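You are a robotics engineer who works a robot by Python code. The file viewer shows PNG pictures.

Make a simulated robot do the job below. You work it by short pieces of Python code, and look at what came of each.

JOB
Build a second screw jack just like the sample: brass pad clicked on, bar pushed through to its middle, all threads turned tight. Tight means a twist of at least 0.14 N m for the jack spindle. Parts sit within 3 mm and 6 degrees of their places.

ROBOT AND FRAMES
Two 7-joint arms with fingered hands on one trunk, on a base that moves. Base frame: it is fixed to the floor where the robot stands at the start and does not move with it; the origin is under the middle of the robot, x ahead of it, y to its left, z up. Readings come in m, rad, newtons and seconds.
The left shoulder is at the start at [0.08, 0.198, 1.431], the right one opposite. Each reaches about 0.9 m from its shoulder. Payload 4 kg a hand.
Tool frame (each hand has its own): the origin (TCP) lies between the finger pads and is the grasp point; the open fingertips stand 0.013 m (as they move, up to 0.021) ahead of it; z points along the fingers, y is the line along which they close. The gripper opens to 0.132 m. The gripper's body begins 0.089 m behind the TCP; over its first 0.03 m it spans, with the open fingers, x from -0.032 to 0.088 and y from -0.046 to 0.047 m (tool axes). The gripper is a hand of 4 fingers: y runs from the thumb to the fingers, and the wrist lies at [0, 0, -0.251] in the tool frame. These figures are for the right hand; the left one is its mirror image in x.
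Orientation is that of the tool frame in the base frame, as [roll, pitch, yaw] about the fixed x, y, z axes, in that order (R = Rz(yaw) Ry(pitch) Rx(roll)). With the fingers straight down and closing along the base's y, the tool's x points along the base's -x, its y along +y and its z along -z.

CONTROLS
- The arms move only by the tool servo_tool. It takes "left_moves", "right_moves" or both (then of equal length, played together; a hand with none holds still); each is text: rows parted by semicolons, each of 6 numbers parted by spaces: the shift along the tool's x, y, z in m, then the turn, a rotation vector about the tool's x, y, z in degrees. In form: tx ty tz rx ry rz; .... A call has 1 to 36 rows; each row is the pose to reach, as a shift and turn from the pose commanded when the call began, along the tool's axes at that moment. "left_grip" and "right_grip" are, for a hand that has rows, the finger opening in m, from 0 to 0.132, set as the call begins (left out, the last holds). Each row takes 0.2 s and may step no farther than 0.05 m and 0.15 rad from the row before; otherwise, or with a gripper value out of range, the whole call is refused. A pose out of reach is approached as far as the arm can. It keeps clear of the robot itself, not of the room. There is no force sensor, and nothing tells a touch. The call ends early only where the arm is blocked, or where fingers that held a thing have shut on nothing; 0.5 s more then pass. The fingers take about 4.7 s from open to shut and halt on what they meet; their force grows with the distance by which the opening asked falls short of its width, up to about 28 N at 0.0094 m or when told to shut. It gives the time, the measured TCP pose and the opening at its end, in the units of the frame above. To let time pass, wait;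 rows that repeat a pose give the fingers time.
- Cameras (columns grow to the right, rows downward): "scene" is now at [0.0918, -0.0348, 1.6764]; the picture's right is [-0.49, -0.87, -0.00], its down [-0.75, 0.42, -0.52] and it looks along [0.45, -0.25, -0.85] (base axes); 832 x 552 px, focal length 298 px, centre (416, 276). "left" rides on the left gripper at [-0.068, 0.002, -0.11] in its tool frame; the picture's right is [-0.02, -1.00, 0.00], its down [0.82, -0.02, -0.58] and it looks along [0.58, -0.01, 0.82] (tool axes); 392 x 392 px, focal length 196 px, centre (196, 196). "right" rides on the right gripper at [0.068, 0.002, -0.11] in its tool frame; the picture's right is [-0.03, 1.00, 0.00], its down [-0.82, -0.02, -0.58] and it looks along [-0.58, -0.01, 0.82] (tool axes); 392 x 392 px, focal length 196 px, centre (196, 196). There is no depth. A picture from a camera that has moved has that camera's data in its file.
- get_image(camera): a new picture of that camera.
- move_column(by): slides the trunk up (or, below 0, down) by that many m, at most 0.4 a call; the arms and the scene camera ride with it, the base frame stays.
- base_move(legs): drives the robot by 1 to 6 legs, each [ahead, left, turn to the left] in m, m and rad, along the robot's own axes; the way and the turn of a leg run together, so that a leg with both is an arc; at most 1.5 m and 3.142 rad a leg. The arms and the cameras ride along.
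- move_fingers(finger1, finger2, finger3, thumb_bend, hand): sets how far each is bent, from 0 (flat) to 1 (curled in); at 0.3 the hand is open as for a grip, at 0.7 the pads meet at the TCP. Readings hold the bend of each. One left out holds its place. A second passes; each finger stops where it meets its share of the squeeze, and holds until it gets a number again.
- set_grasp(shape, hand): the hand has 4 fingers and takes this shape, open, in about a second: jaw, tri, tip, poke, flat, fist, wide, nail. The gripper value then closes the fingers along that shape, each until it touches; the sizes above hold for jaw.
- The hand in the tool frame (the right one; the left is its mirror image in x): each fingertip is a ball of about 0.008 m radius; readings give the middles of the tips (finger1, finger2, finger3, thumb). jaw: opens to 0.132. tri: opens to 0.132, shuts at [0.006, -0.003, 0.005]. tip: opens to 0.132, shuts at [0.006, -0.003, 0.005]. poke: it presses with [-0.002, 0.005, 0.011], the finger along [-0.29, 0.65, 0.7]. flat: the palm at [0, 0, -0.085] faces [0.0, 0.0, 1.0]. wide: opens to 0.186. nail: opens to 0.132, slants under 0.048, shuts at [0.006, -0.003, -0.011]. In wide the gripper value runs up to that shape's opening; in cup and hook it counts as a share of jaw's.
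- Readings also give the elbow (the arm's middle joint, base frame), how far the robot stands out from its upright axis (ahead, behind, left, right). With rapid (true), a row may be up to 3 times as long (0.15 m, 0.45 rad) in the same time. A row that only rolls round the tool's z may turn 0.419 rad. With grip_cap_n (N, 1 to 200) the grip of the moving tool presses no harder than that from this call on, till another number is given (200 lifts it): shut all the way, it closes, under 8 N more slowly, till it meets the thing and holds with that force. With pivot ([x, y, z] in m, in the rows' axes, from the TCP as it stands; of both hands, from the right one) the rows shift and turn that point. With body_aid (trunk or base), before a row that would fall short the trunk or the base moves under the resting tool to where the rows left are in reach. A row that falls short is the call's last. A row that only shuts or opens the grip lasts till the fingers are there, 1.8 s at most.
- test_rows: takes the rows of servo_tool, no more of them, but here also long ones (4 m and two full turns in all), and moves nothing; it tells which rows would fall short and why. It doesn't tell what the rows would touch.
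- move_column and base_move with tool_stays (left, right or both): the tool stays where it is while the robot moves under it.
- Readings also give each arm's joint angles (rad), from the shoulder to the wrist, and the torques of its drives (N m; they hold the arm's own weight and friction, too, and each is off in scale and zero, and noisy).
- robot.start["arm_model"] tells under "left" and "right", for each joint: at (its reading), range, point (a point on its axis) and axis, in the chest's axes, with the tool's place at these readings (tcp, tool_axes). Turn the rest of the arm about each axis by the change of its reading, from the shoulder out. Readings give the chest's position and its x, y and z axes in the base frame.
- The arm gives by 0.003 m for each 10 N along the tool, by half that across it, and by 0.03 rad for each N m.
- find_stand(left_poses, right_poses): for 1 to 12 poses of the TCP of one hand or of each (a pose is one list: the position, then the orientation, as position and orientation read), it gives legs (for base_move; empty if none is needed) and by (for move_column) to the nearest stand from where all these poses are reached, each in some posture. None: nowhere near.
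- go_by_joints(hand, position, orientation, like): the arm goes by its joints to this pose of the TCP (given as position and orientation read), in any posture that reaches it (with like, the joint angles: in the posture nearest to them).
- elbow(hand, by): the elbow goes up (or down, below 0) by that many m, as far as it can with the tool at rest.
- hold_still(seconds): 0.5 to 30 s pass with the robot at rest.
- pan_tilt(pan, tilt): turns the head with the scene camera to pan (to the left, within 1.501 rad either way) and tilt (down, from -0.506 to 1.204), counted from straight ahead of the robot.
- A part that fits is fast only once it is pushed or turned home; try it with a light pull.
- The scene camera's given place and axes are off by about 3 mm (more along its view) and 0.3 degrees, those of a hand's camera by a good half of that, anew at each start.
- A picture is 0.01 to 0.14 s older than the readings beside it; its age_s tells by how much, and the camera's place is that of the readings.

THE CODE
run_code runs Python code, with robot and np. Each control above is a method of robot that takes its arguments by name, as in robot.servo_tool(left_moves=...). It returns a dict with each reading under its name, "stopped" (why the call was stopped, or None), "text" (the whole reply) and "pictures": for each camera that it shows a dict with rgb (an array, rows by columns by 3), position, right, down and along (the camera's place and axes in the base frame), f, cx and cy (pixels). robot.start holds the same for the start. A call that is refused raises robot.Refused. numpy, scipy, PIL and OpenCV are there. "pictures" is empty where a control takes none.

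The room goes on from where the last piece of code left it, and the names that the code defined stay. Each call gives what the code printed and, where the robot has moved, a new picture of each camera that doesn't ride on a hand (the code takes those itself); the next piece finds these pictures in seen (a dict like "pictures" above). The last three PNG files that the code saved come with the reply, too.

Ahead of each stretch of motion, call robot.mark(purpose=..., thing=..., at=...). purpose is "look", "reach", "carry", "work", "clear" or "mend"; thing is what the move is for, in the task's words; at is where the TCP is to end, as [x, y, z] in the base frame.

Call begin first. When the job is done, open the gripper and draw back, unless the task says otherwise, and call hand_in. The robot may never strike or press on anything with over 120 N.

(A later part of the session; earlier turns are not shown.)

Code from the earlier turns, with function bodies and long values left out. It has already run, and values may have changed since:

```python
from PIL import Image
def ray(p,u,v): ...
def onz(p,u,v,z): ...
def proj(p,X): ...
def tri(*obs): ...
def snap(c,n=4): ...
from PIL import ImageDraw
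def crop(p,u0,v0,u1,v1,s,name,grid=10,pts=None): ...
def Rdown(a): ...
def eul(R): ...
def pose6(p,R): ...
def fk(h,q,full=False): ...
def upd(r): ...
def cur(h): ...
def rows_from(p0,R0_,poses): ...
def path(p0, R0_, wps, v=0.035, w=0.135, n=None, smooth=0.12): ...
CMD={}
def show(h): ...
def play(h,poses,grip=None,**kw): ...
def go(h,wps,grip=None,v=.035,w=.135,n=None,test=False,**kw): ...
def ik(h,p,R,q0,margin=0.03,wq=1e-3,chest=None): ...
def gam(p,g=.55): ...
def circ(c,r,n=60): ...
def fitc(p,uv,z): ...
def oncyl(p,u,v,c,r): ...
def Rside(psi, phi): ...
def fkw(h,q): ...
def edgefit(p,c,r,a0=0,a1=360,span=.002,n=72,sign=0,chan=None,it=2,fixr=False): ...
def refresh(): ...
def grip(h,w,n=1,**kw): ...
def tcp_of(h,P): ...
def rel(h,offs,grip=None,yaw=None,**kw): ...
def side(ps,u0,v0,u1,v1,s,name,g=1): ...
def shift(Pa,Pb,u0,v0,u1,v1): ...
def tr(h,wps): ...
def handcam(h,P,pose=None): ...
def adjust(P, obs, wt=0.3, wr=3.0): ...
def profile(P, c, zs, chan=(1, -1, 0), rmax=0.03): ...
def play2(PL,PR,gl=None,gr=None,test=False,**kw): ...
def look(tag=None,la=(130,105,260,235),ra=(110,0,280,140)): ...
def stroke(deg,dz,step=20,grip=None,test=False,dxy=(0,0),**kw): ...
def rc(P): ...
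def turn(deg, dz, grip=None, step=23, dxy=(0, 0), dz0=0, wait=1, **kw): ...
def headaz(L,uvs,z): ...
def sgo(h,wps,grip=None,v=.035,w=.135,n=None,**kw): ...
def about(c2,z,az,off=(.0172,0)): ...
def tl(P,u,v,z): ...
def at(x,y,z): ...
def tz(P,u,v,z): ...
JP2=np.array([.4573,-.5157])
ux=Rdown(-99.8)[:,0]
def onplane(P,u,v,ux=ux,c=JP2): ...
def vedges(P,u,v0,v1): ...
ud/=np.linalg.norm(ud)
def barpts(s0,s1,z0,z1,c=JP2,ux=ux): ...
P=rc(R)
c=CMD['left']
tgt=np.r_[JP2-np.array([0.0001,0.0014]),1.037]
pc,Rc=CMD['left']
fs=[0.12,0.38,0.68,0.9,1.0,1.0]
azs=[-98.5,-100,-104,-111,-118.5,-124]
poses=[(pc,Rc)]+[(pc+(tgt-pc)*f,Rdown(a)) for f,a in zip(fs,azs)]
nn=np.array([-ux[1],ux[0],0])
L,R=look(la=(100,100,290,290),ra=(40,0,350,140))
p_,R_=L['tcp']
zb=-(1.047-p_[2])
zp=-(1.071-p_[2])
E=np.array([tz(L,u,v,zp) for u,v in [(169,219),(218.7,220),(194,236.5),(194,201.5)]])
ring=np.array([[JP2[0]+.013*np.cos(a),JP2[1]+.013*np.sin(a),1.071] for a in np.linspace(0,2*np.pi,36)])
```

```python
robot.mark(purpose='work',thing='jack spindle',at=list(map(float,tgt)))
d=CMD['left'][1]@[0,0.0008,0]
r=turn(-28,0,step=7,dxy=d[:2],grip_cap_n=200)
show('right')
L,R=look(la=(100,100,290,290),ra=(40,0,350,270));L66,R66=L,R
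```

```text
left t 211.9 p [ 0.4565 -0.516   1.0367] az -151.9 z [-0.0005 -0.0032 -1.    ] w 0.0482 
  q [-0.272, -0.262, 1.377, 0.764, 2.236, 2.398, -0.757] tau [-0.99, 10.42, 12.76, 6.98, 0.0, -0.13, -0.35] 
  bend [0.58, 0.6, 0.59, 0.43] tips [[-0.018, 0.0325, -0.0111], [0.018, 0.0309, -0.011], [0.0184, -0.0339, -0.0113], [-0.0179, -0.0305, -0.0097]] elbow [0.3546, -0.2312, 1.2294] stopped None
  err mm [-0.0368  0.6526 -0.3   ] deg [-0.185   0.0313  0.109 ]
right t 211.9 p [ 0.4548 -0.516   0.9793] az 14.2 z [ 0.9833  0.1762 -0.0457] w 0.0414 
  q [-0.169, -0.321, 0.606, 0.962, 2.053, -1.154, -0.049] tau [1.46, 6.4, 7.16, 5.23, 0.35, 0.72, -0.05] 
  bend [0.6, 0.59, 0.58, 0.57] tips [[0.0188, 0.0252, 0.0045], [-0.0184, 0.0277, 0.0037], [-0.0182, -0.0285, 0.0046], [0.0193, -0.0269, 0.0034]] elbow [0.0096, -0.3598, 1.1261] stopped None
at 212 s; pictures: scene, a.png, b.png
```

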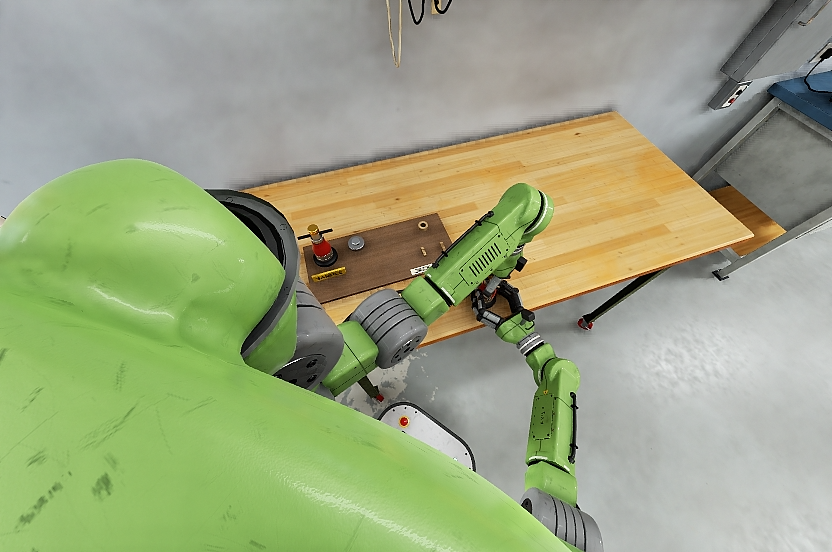

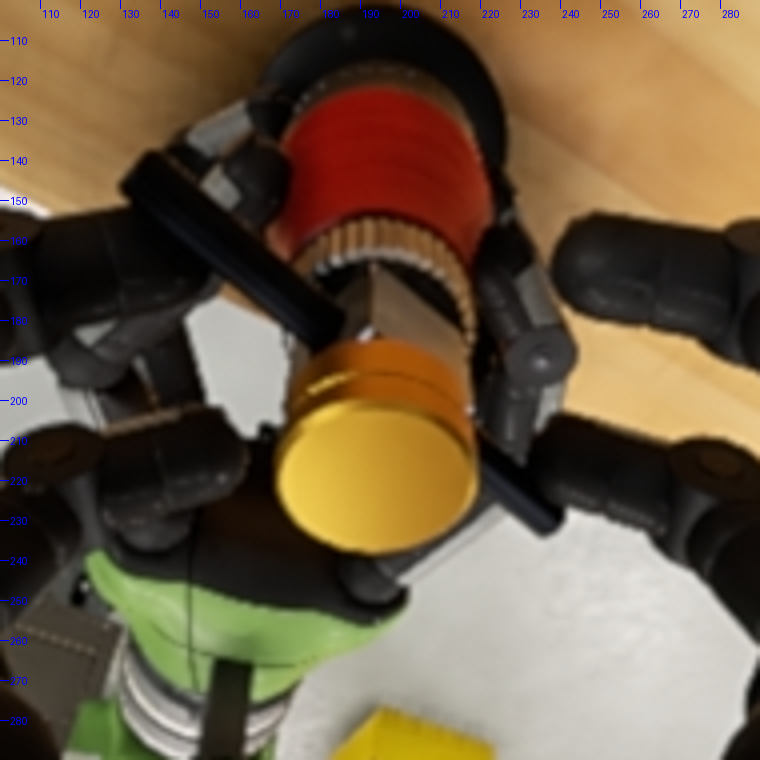

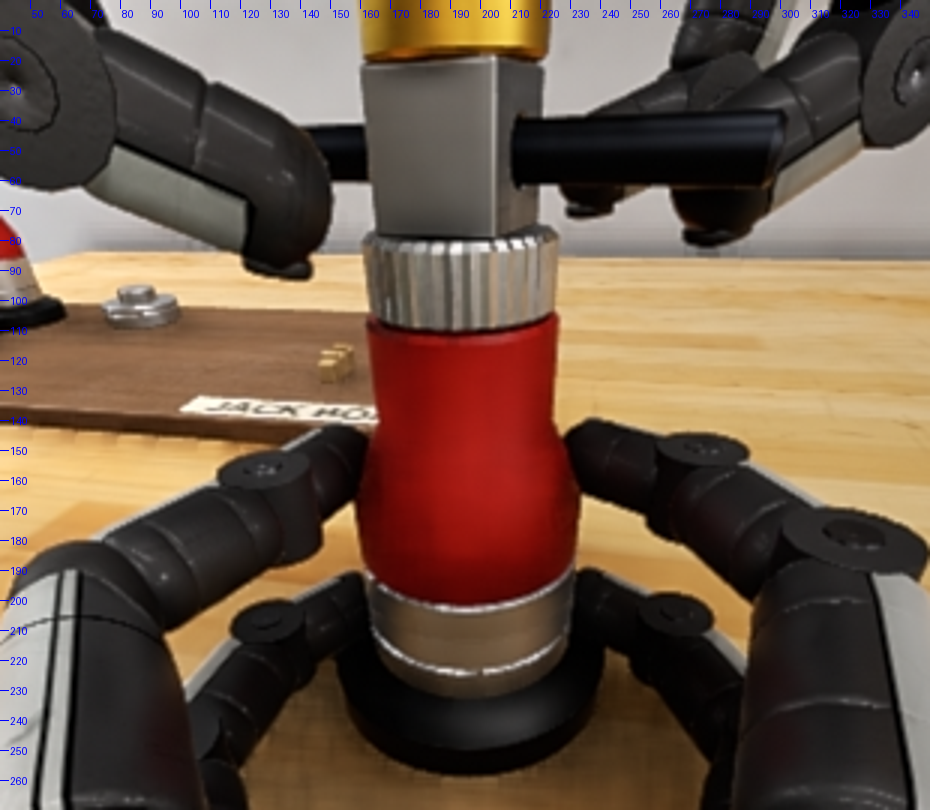

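```python
r=turn(-5,0,step=4)
show('right')
L,R=look(la=(100,100,290,290),ra=(40,0,350,270));L67,R67=L,R
```

```text
left t 213.0 p [ 0.4562 -0.5164  1.0367] az -156.4 z [-0.0063 -0.0056 -1.    ] w 0.0482 
  q [-0.269, -0.265, 1.388, 0.754, 2.248, 2.388, -0.831] tau [-0.97, 11.22, 13.67, 6.87, -0.02, -0.12, -0.39] 
  bend [0.59, 0.6, 0.59, 0.43] tips [[-0.0176, 0.0322, -0.0116], [0.018, 0.0309, -0.011], [0.0182, -0.0325, -0.0089], [-0.0179, -0.0305, -0.0097]] elbow [0.3525, -0.2288, 1.2329] stopped None
  err mm [-0.3368  0.2526 -0.3   ] deg [-0.3179  0.3621  0.6404]
right t 213.0 p [ 0.4548 -0.5162  0.9793] az 13.6 z [ 0.9838  0.1733 -0.0457] w 0.0414 
  q [-0.169, -0.323, 0.607, 0.963, 2.053, -1.15, -0.051] tau [1.33, 6.46, 6.81, 4.95, 0.42, 0.49, -0.09] 
  bend [0.6, 0.59, 0.58, 0.57] tips [[0.0188, 0.0252, 0.0045], [-0.0183, 0.0268, 0.0036], [-0.0182, -0.0285, 0.0046], [0.0193, -0.0269, 0.0034]] elbow [0.0096, -0.3598, 1.1261] stopped None
at 213 s; pictures: scene, a.png, b.png
```

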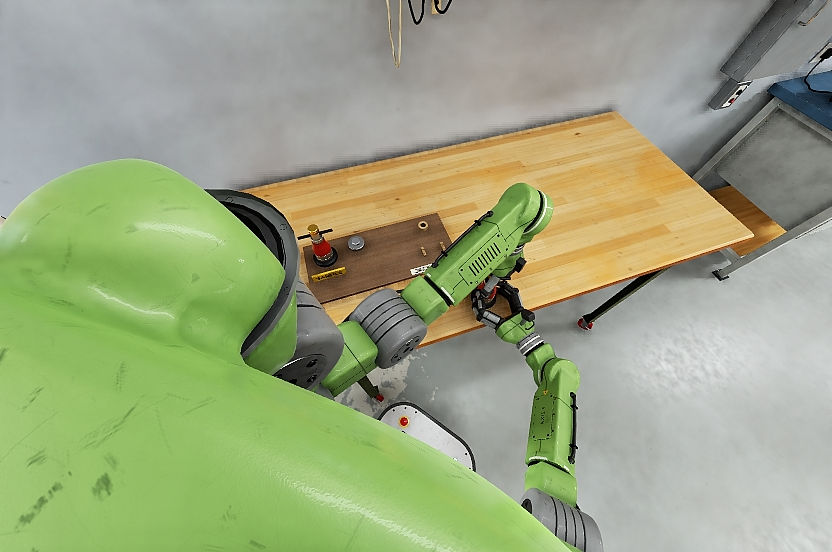

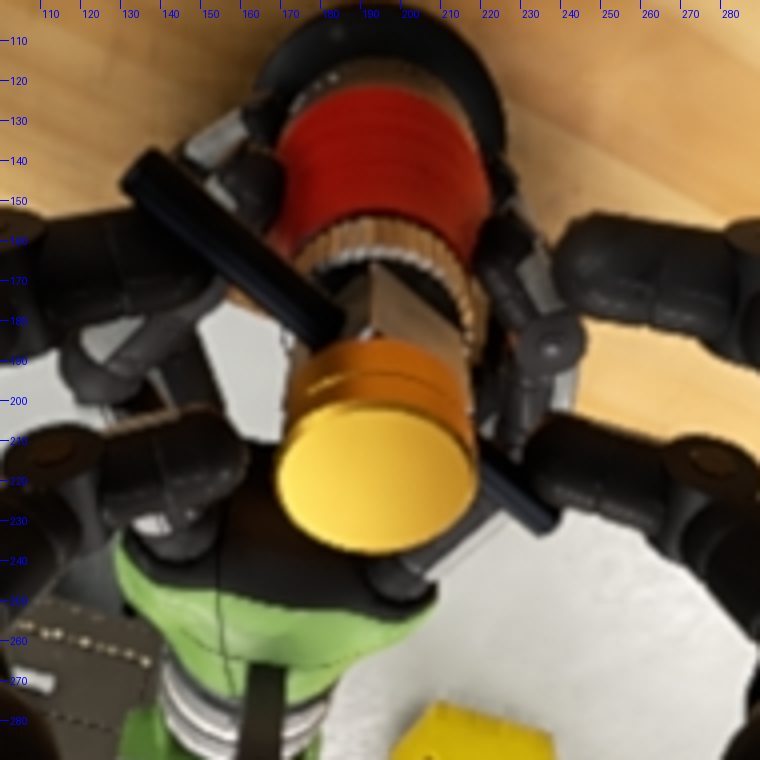

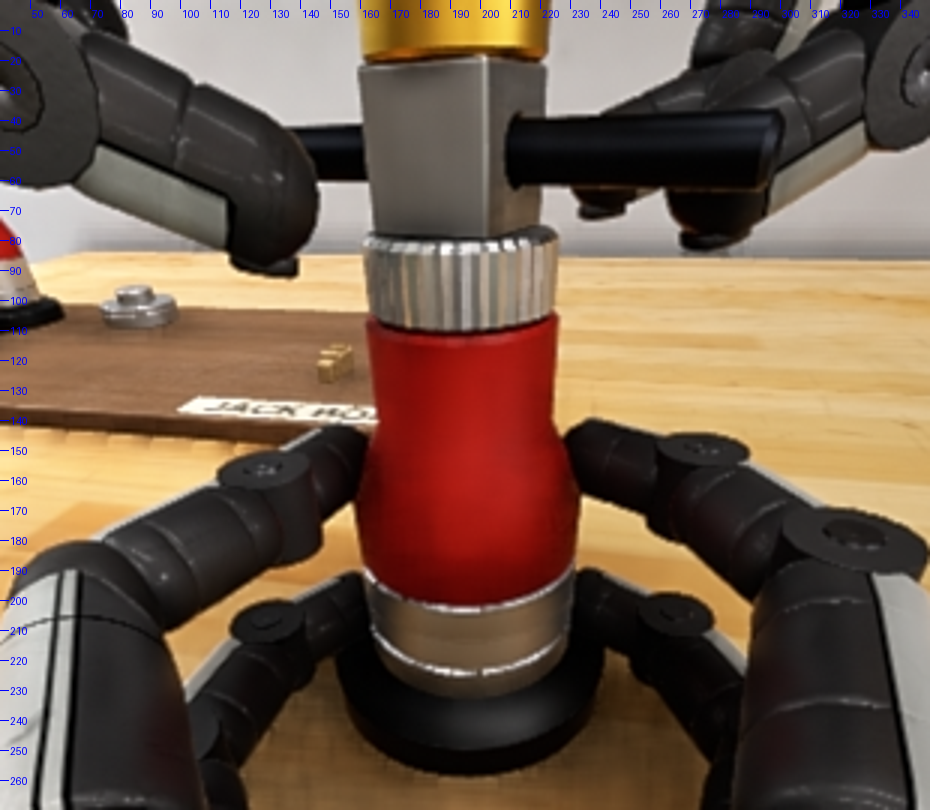

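```python
p_,R_=L['tcp']
zb=-(1.047-p_[2]);zp=-(1.071-p_[2])
a=tz(L,135.5,143,zb);b=tz(L,237,230,zb)
E=np.array([tz(L,u,v,zp) for u,v in [(169,220),(218.7,221),(194,238),(194,202)]]).mean(0)
u_=(b-a)/np.linalg.norm(b-a);print(a,b,E,'ends',(a-E)@u_,(b-E)@u_)
ub=R_@u_;azb=np.degrees(np.arctan2(ub[1],ub[0]));print('bar az',azb)
ub=np.array([np.cos(np.radians(azb)),np.sin(np.radians(azb)),0])
P=rc(R);crop(P,80,0,340,120,7,'b.png',10,pts=barpts(-0.045,0.045,1.047,1.047,c=JP2+[-0.0005,-0.002],ux=ub))
pc,Rc=CMD['left']
end=np.array([0.545,-0.395,1.112])
poses=[(pc,Rdown(-153)),(pc,Rdown(-146)),(pc+[0,0,.002],Rdown(-139.5))]
poses+=path(*poses[-1],[(pc+[0,0,.025],Rdown(-133)),(pc+[0.002,0.003,.068],Rdown(-128)),(end,Rdown(-126))],.03,.135,None)
for p1,R1_ in poses: print((p1-np.r_[JP2,0]).round(4))
print(robot.test_rows(left_moves=rows_from(pc,Rc,poses))['text'])
```

```text
[-0.0306  0.0328 -0.0103] [ 0.0316 -0.0295 -0.0103] [ 0.0016  0.0014 -0.0343] ends -0.044908196050381516 0.043148395140829784
bar az -111.33064282074325
[-0.0008 -0.001   1.037 ]
[-0.0008 -0.001   1.037 ]
[-0.0008 -0.001   1.039 ]
[-0.0007 -0.0009  1.052 ]
[0.0001 0.0003 1.0793]
[0.0057 0.0082 1.0998]
[0.0194 0.0269 1.1065]
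[0.036  0.0498 1.1078]
[0.0527 0.0727 1.1092]
[0.0694 0.0955 1.1105]
[0.0819 0.1127 1.1115]
[0.0877 0.1207 1.112 ]
left hand would fall short: row 11, 12 (row 11: joint 3, 6 at its end (1 is at the shoulder); short by 0.011 m and 0.0 rad; no clear posture reaches the last pose from here; it does with the base -0.071 m ahead and 0.071 to the left; it does with the tool turned by [-0.157, -0.209, 0.0] rad about the base axes; with body_aid the robot looks for a place from which the rows are in reach)
left fingertips at the last pose, as now bent (base frame): [[0.53, -0.361, 1.122], [0.509, -0.39, 1.122], [0.56, -0.428, 1.121], [0.58, -0.398, 1.121]]
at 213 s; pictures: scene, b.png
```

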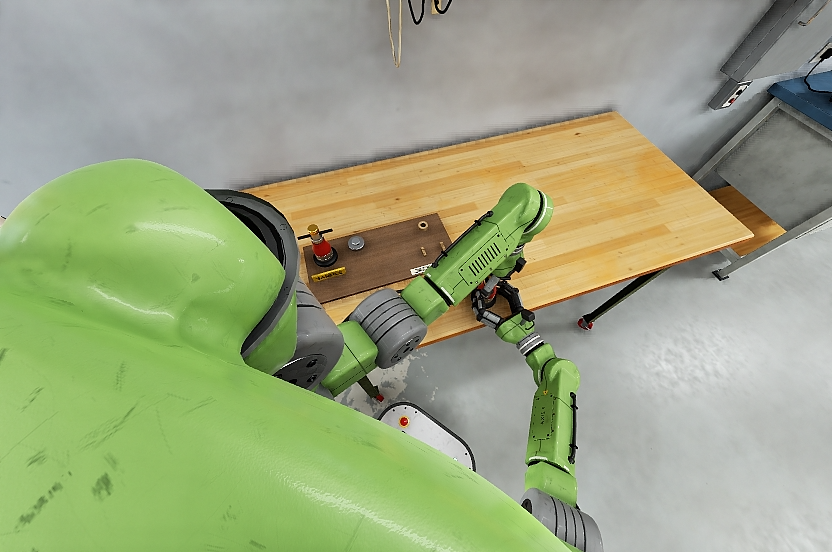

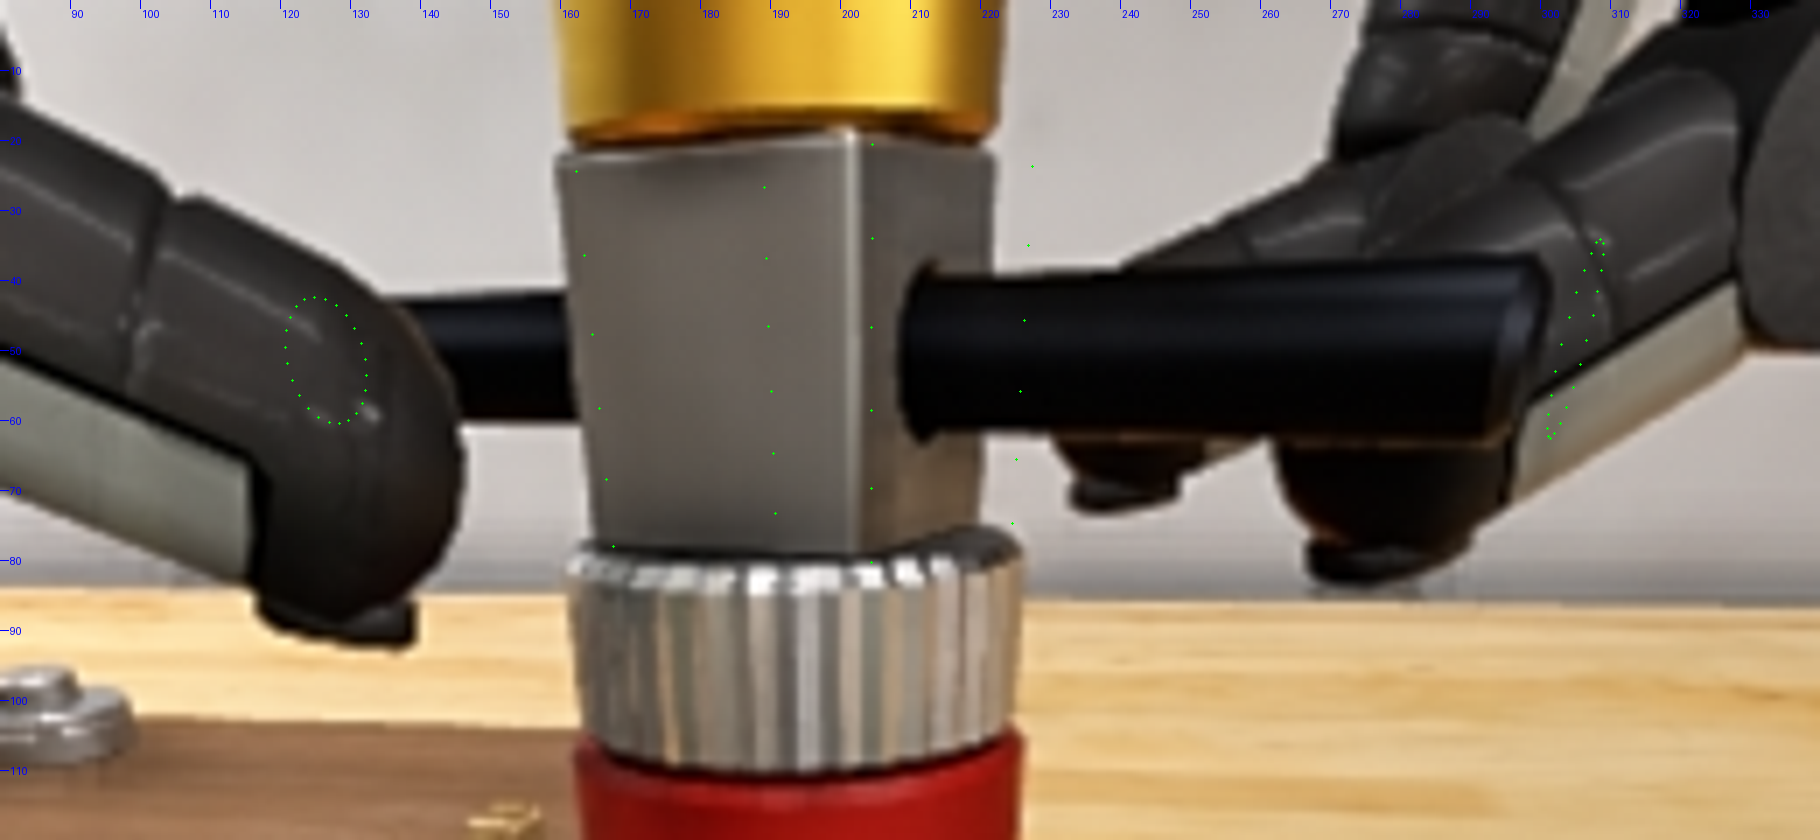

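```python
pc,Rc=CMD['left']
end=np.array([0.59,-0.41,1.108])
poses=[(pc,Rdown(-153)),(pc,Rdown(-146)),(pc+[0,0,.002],Rdown(-139.5))]
poses+=path(*poses[-1],[(pc+[0,0,.025],Rdown(-137)),(pc+[0.002,0.002,.066],Rdown(-137)),(end,Rdown(-137))],.03,.135,None)
t=robot.test_rows(left_moves=rows_from(pc,Rc,poses))['text'];print(t)
if t.startswith('every row'):
    robot.mark(purpose='clear',thing='bar',at=list(map(float,end)))
    r=play('left',poses);show('right')
    L,R=look(la=(100,150,290,340),ra=(40,0,350,270));L68,R68=L,R
```

```text
every row is in reach
left fingertips at the last pose, as now bent (base frame): [[0.581, -0.374, 1.118], [0.555, -0.399, 1.118], [0.598, -0.445, 1.117], [0.624, -0.42, 1.117]]
left t 216.3 p [ 0.5907 -0.4088  1.1085] az -137.2 z [ 0.0051 -0.007  -1.    ] w 0.0475 
  q [0.141, -0.354, 1.613, 0.778, 1.948, 2.752, -1.204] tau [-0.74, 9.8, 13.01, 6.61, -0.02, -0.05, -0.08] 
  bend [0.6, 0.6, 0.6, 0.43] tips [[-0.0182, 0.0316, -0.0113], [0.018, 0.0309, -0.011], [0.0187, -0.0296, -0.0097], [-0.0179, -0.0305, -0.0097]] elbow [0.3915, -0.1984, 1.2554] stopped None
  err mm [0.7 1.2 0.5] deg [-0.3997 -0.2931 -0.2231]
right t 216.3 p [ 0.4547 -0.5163  0.9793] az 14.6 z [ 0.9833  0.1762 -0.0456] w 0.0414 
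  q [-0.168, -0.328, 0.614, 0.969, 2.046, -1.157, -0.037] tau [0.89, 6.43, 6.56, 5.11, 0.31, 0.35, -0.04] 
  bend [0.6, 0.59, 0.58, 0.57] tips [[0.018, 0.0265, 0.0034], [-0.0186, 0.0283, 0.0038], [-0.0182, -0.0285, 0.0046], [0.0193, -0.0269, 0.0034]] elbow [0.0067, -0.363, 1.1211] stopped None
at 216 s; pictures: scene, a.png, b.png
```

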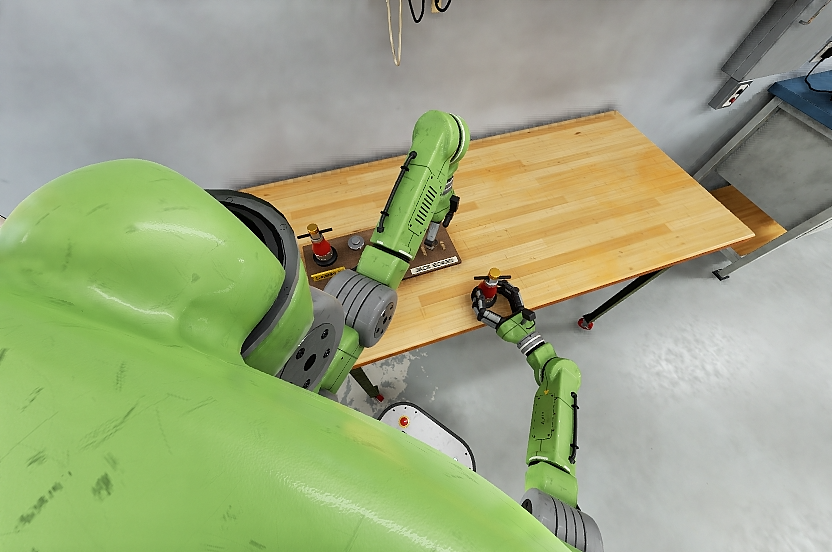

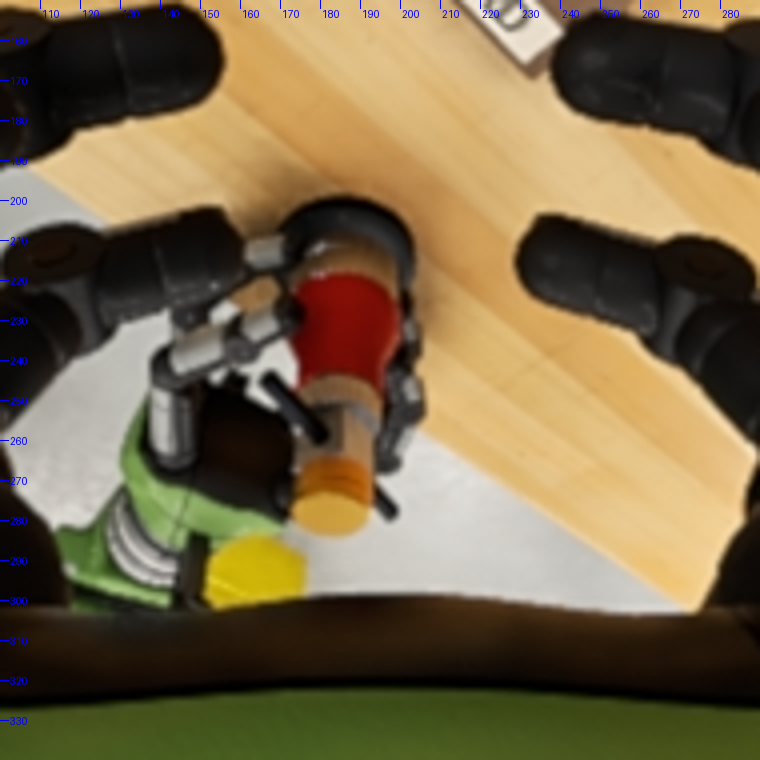

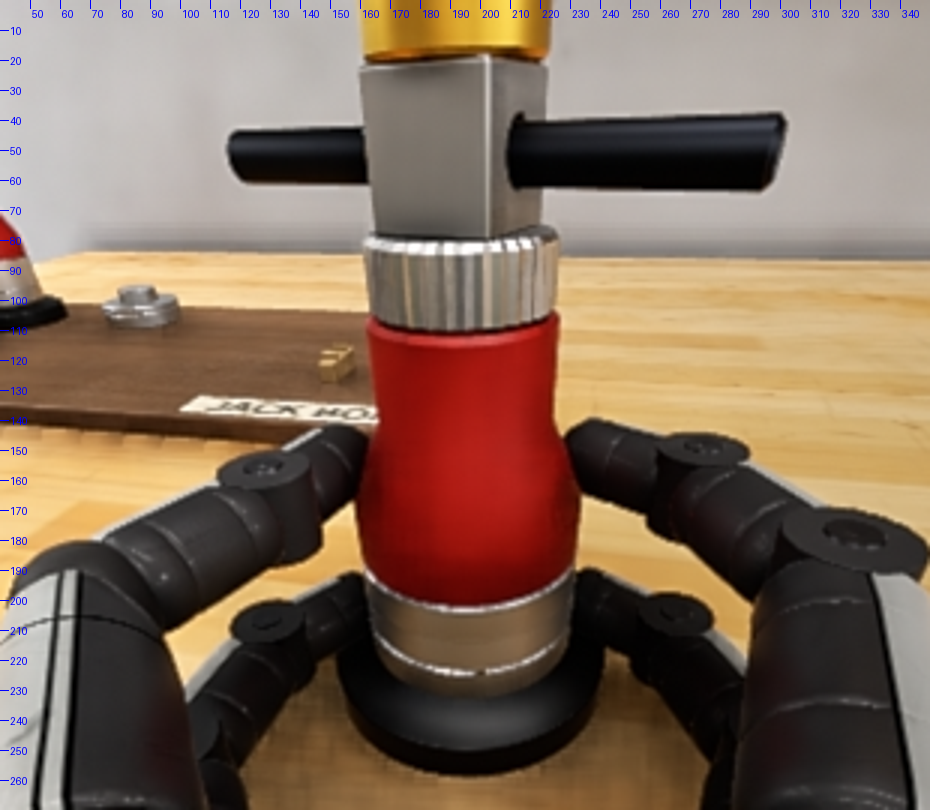

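```python
from scipy.optimize import least_squares
P=rc(R)
g=P['rgb'].astype(float).mean(2)
for v in (28,70): print(v,g[v,156:168].round(),g[v,198:207].round(),g[v,216:226].round())
print(g[50,112:120].round(),g[50,295:304].round())
def corner(c,az,sx,sy,z):
    a=np.radians(az);u=np.array([np.cos(a),np.sin(a),0]);n=np.array([-u[1],u[0],0]);return np.r_[c,z]+.01*sx*u+.01*sy*n
def ucol(c,az,sx,sy,v):
    q=np.reshape(proj(P,np.array([corner(c,az,sx,sy,z) for z in (1.056,1.037)])),(-1,2));return q[0,0]+(q[1,0]-q[0,0])*(v-q[0,1])/(q[1,1]-q[0,1])
obs=[(-1,-1,28.5,160.3),(-1,-1,70.5,164.2),(1,-1,28.5,202.6),(1,-1,70.5,202.4),(1,1,28.5,222.3),(1,1,70.5,220.4)]
s=least_squares(lambda x:[ucol(x[:2],x[2],a,b,v)-u for a,b,v,u in obs]+list((x[:2]-JP2)*200),[*JP2,-108],x_scale=[.001,.001,1]);print(s.x,s.fun)
a=np.radians(s.x[2]-1);ub=np.array([np.cos(a),np.sin(a),0])
crop(P,80,0,340,120,7,'b.png',10,pts=barpts(-0.045,0.045,1.0474,1.0466,c=s.x[:2],ux=ub))
```

```text
28 [186. 186. 189. 187. 129. 121. 123. 122. 122. 120. 118. 116.] [111. 111. 110. 138. 194. 152.  99.  95. 104.] [118. 118. 119. 122. 122. 121. 152. 182. 183. 181.]
70 [179. 178. 178. 178. 177. 179. 183. 181. 128.  96.  97.  98.] [102. 103. 101. 112. 150. 108.  78.  82.  86.] [106. 107. 106. 112. 148. 183. 183. 181. 181. 182.]
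[184. 187. 188. 127.  52.  35.  40.  40.] [ 22.  37.  37.  40.  67. 107. 179. 185. 183.]
[   0.459    -0.5157 -107.6887] [-0.287   0.1703 -0.1288  0.1968  0.0206  0.0678  0.3345  0.0044]
at 216 s; pictures: b.png
```

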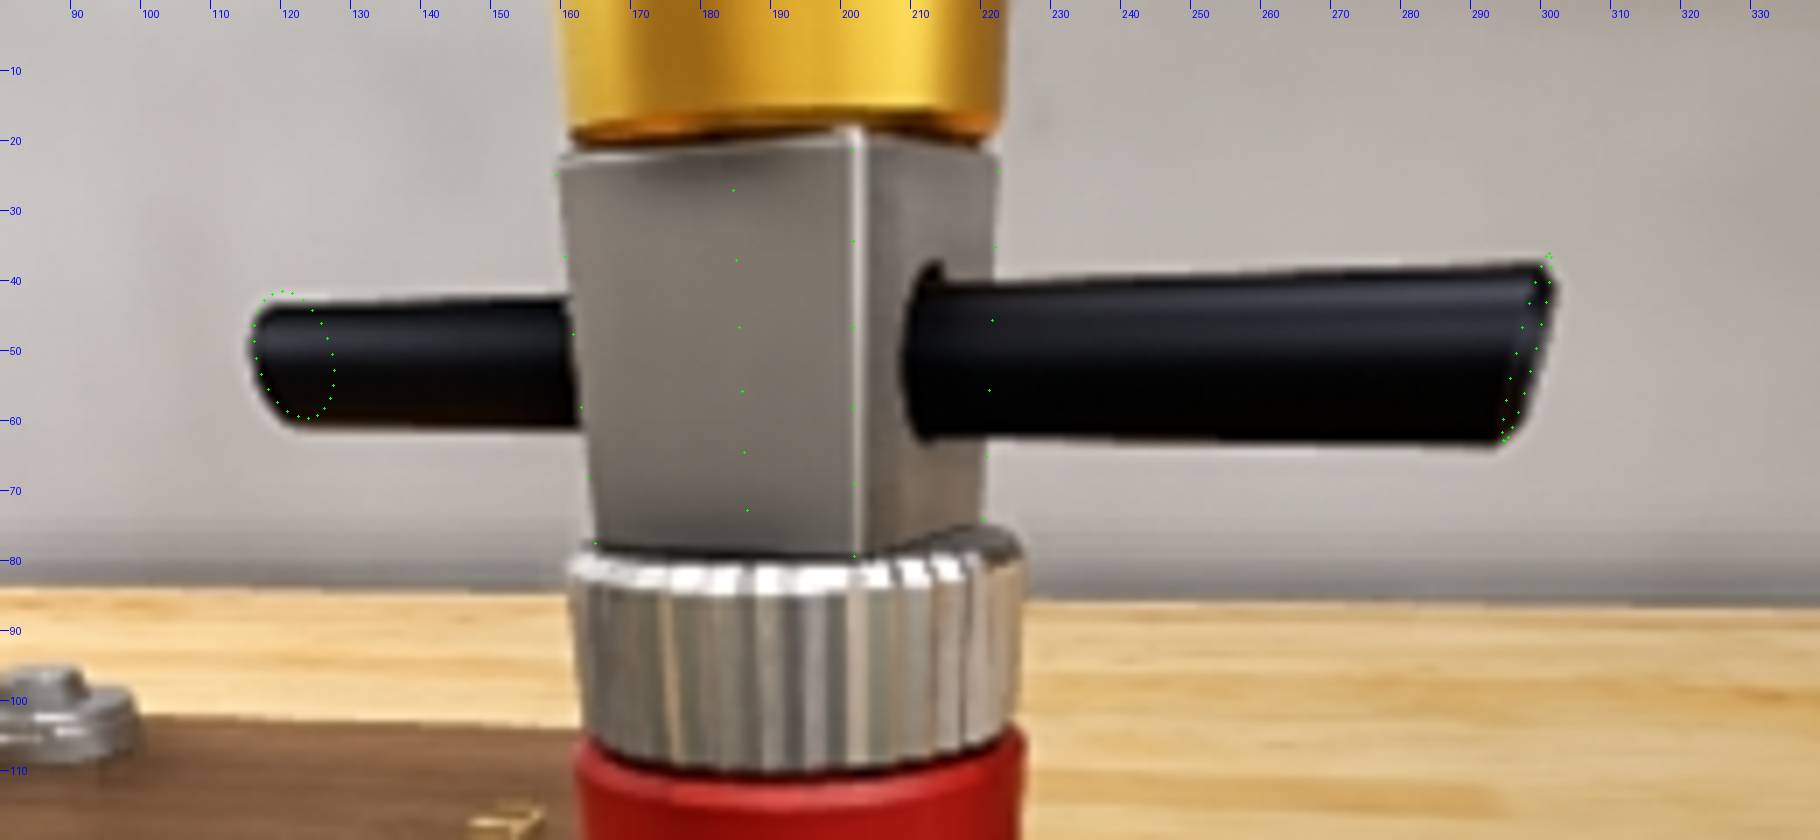

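```python
pc,Rc=CMD['right']
end=pc-0.125*Rc[:,2]+[0,0,0.012]
poses=[(pc,Rc)]+path(pc,Rc,[(pc-0.05*Rc[:,2],Rc),(end,Rc)],.025,.135,None)
t=robot.test_rows(right_moves=rows_from(pc,Rc,poses))['text'];print(t)
if t.startswith('every row'):
    robot.mark(purpose='clear',thing='screw jack',at=list(map(float,end)))
    r=play('right',poses,grip=0.072)
    L,R=look(la=(130,180,240,300),ra=(0,0,300,200));L69,R69=L,R
```

```text
every row is in reach
right fingertips at the last pose, as now bent (base frame): [[0.341, -0.564, 1.017], [0.34, -0.567, 0.981], [0.33, -0.51, 0.981], [0.332, -0.512, 1.018]]
right t 220.0 p [ 0.3316 -0.5408  1.0006] az 15.0 z [ 0.9825  0.1801 -0.0476] w 0.0709 
  q [0.246, -0.546, 0.709, 1.143, 2.07, -1.649, 0.23] tau [0.36, 3.7, 6.84, 5.96, 0.9, 0.19, 0.02] 
  bend [0.48, 0.49, 0.49, 0.48] tips [[0.0172, 0.0445, 0.0055], [-0.0183, 0.0441, 0.0048], [-0.0181, -0.0431, 0.0047], [0.0188, -0.0447, 0.0045]] elbow [-0.0147, -0.3176, 1.1277] stopped None
  err mm [ 0.9496 -4.0567  1.7963] deg [-0.1664 -0.3044  0.3996]
at 220 s; pictures: scene, a.png, b.png
```

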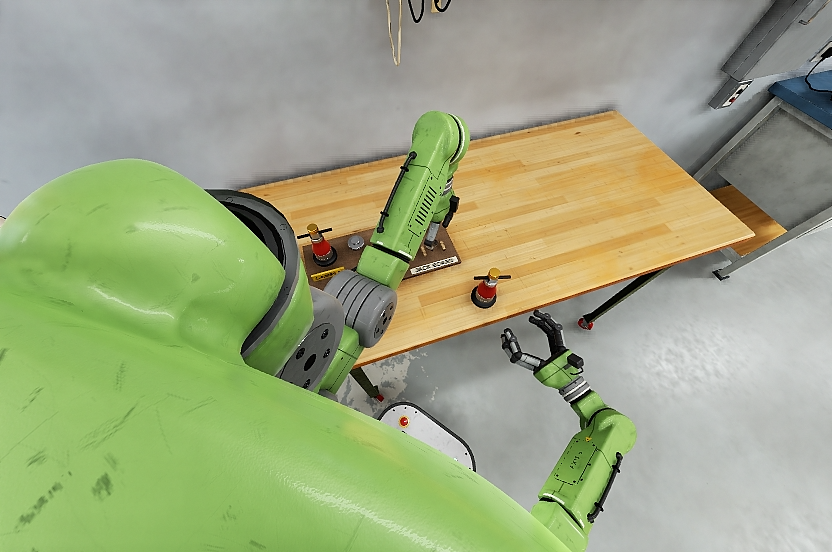

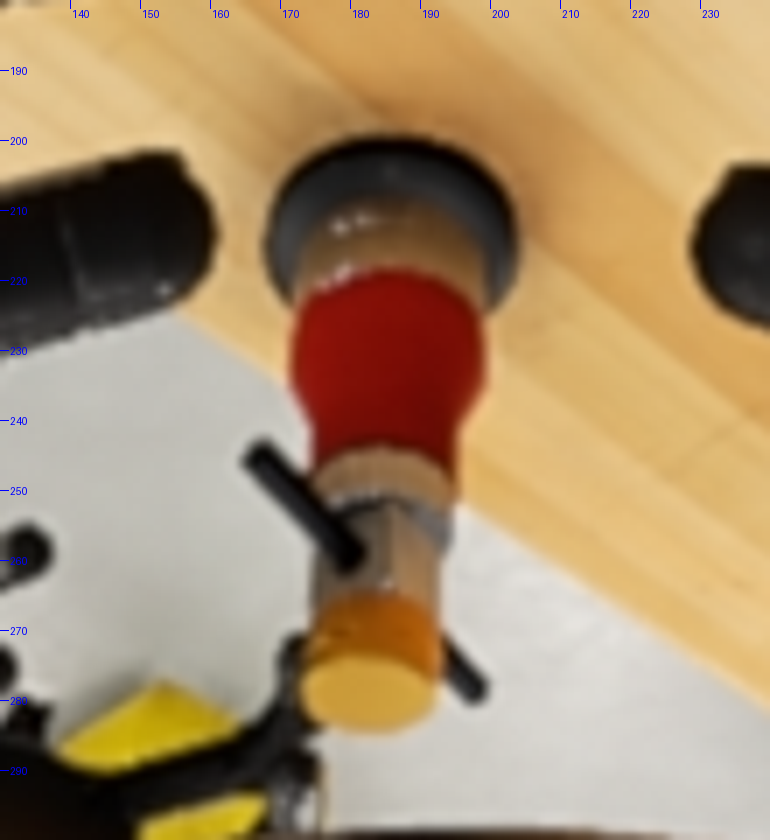

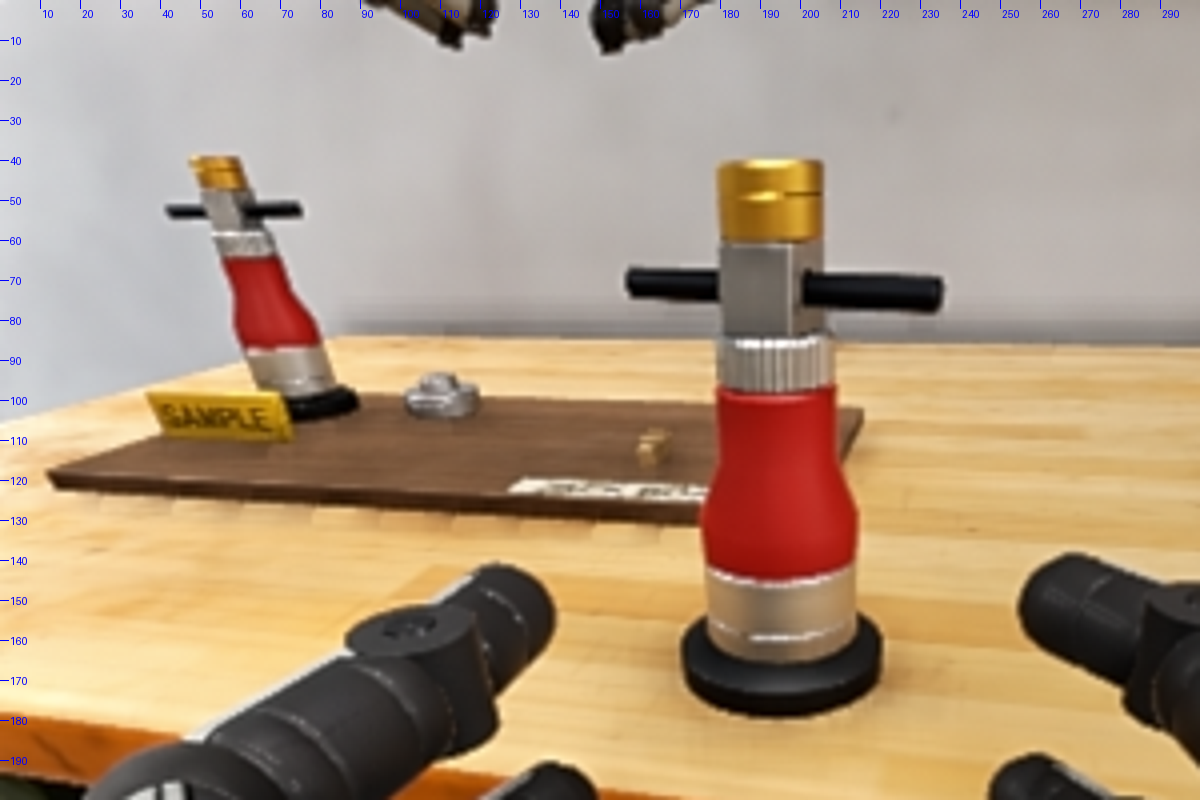

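```python
import cv2
P=rc(snap('right',8))
def rect(P,c,z0):
    d=np.r_[np.array(c)-P['position'][:2],0];d/=np.linalg.norm(d);e=np.array([d[1],-d[0],0])
    s=np.arange(-.06,.06,.0002);z=np.arange(.15,-.015,-.0002)
    X=np.r_[c,z0]+s[None,:,None]*e+z[:,None,None]*np.array([0,0,1.])
    q=np.reshape(proj(P,X.reshape(-1,3)),(len(z),len(s),2)).astype(np.float32)-.5
    return cv2.remap(P['rgb'],q[...,0],q[...,1],cv2.INTER_CUBIC)
im=Image.fromarray(np.hstack([rect(P,(0.7285,-0.135),0.949),rect(P,JP2+[0.001,0],0.937)]))
d=ImageDraw.Draw(im)
for z in range(0,150,10):
    y=(150-z)*5;d.line([(560,y),(640,y)],fill=(0,0,255));d.text((590,y-12),str(z),fill=(0,0,255))
im.save('a.png')
S=snap('scene',3);crop(S,280,190,560,340,5,'b.png',0)
```

```text
at 220 s; pictures: a.png, b.png
```

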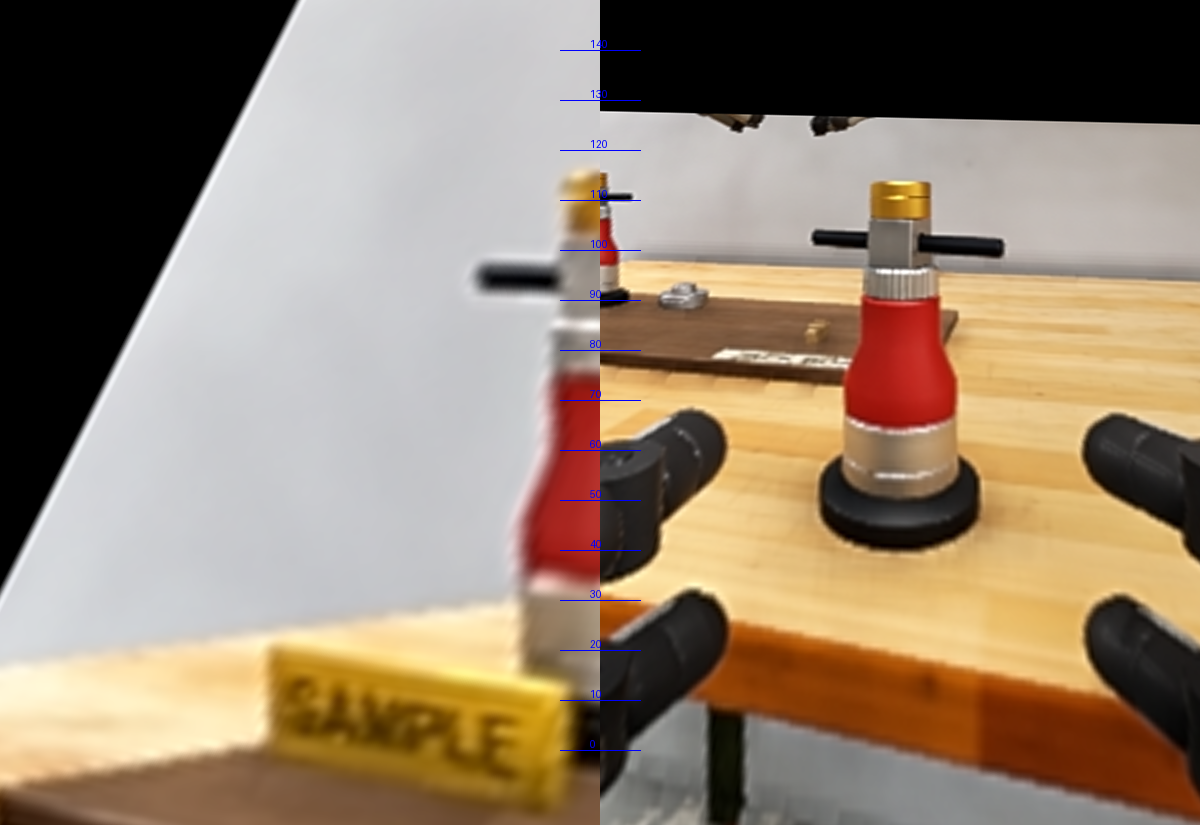

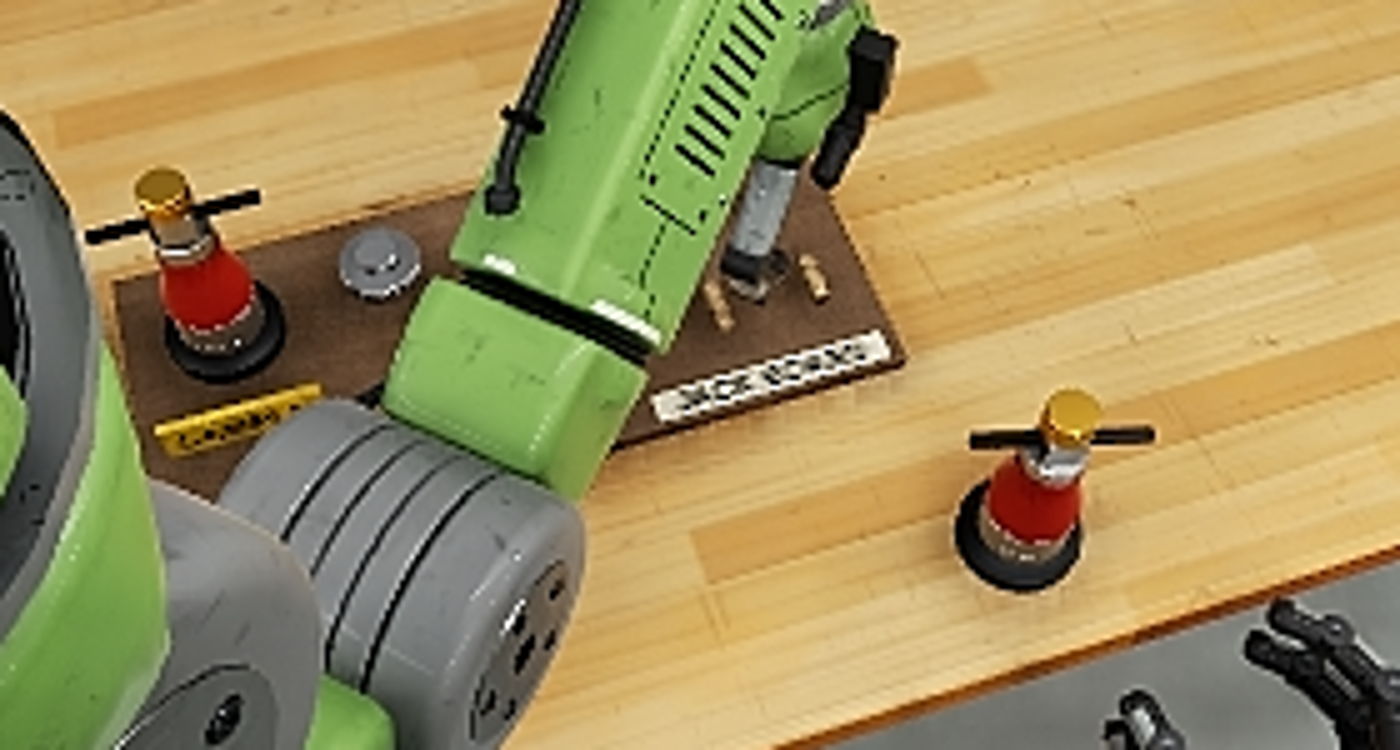

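```python
P=handcam('right',snap('right',8))
im=Image.fromarray(np.hstack([rect(P,(0.7285,-0.135),0.949),rect(P,JP2+[0.001,0],0.937)]))
d=ImageDraw.Draw(im)
for z in range(0,150,10):
    y=(150-z)*5;d.line([(560,y),(640,y)],fill=(0,0,255));d.text((590,y-12),str(z),fill=(0,0,255))
im.save('a.png')
```

```text
at 220 s; pictures: a.png
```

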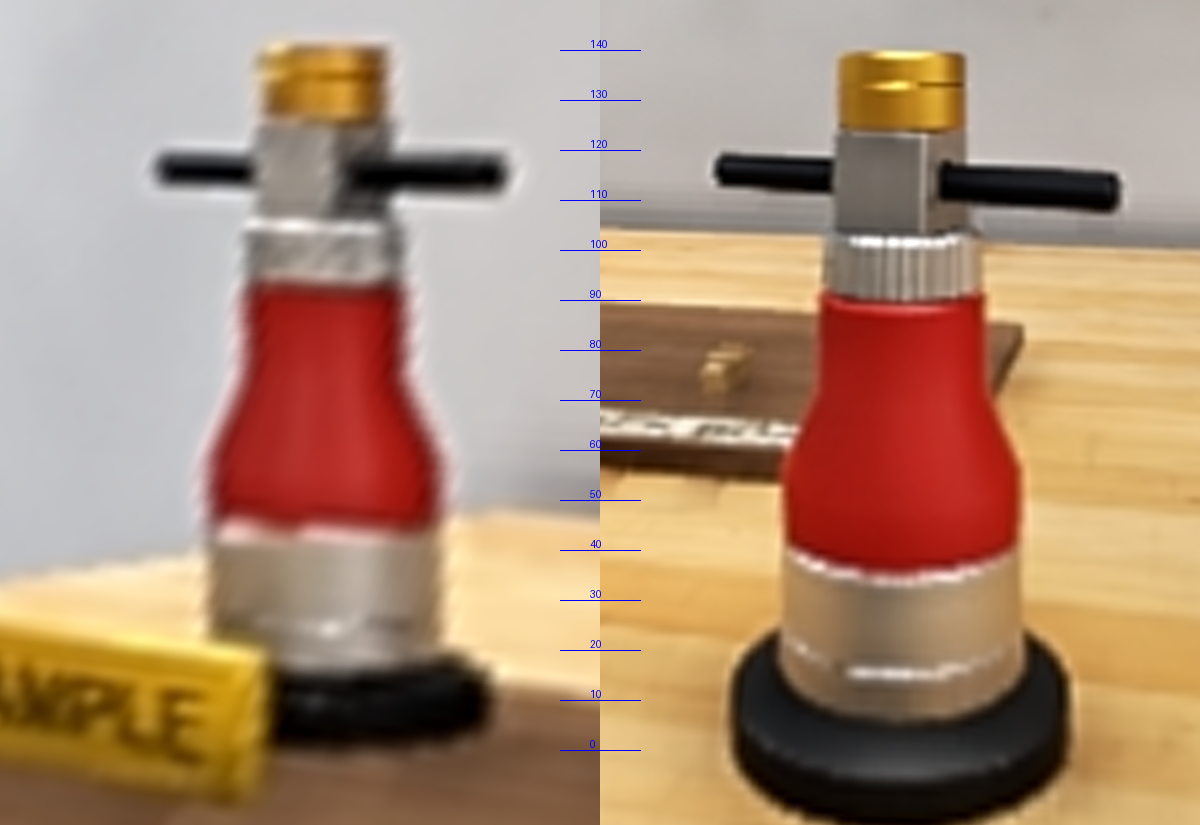

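Request:
hand_in()

```text
Handed in.
```

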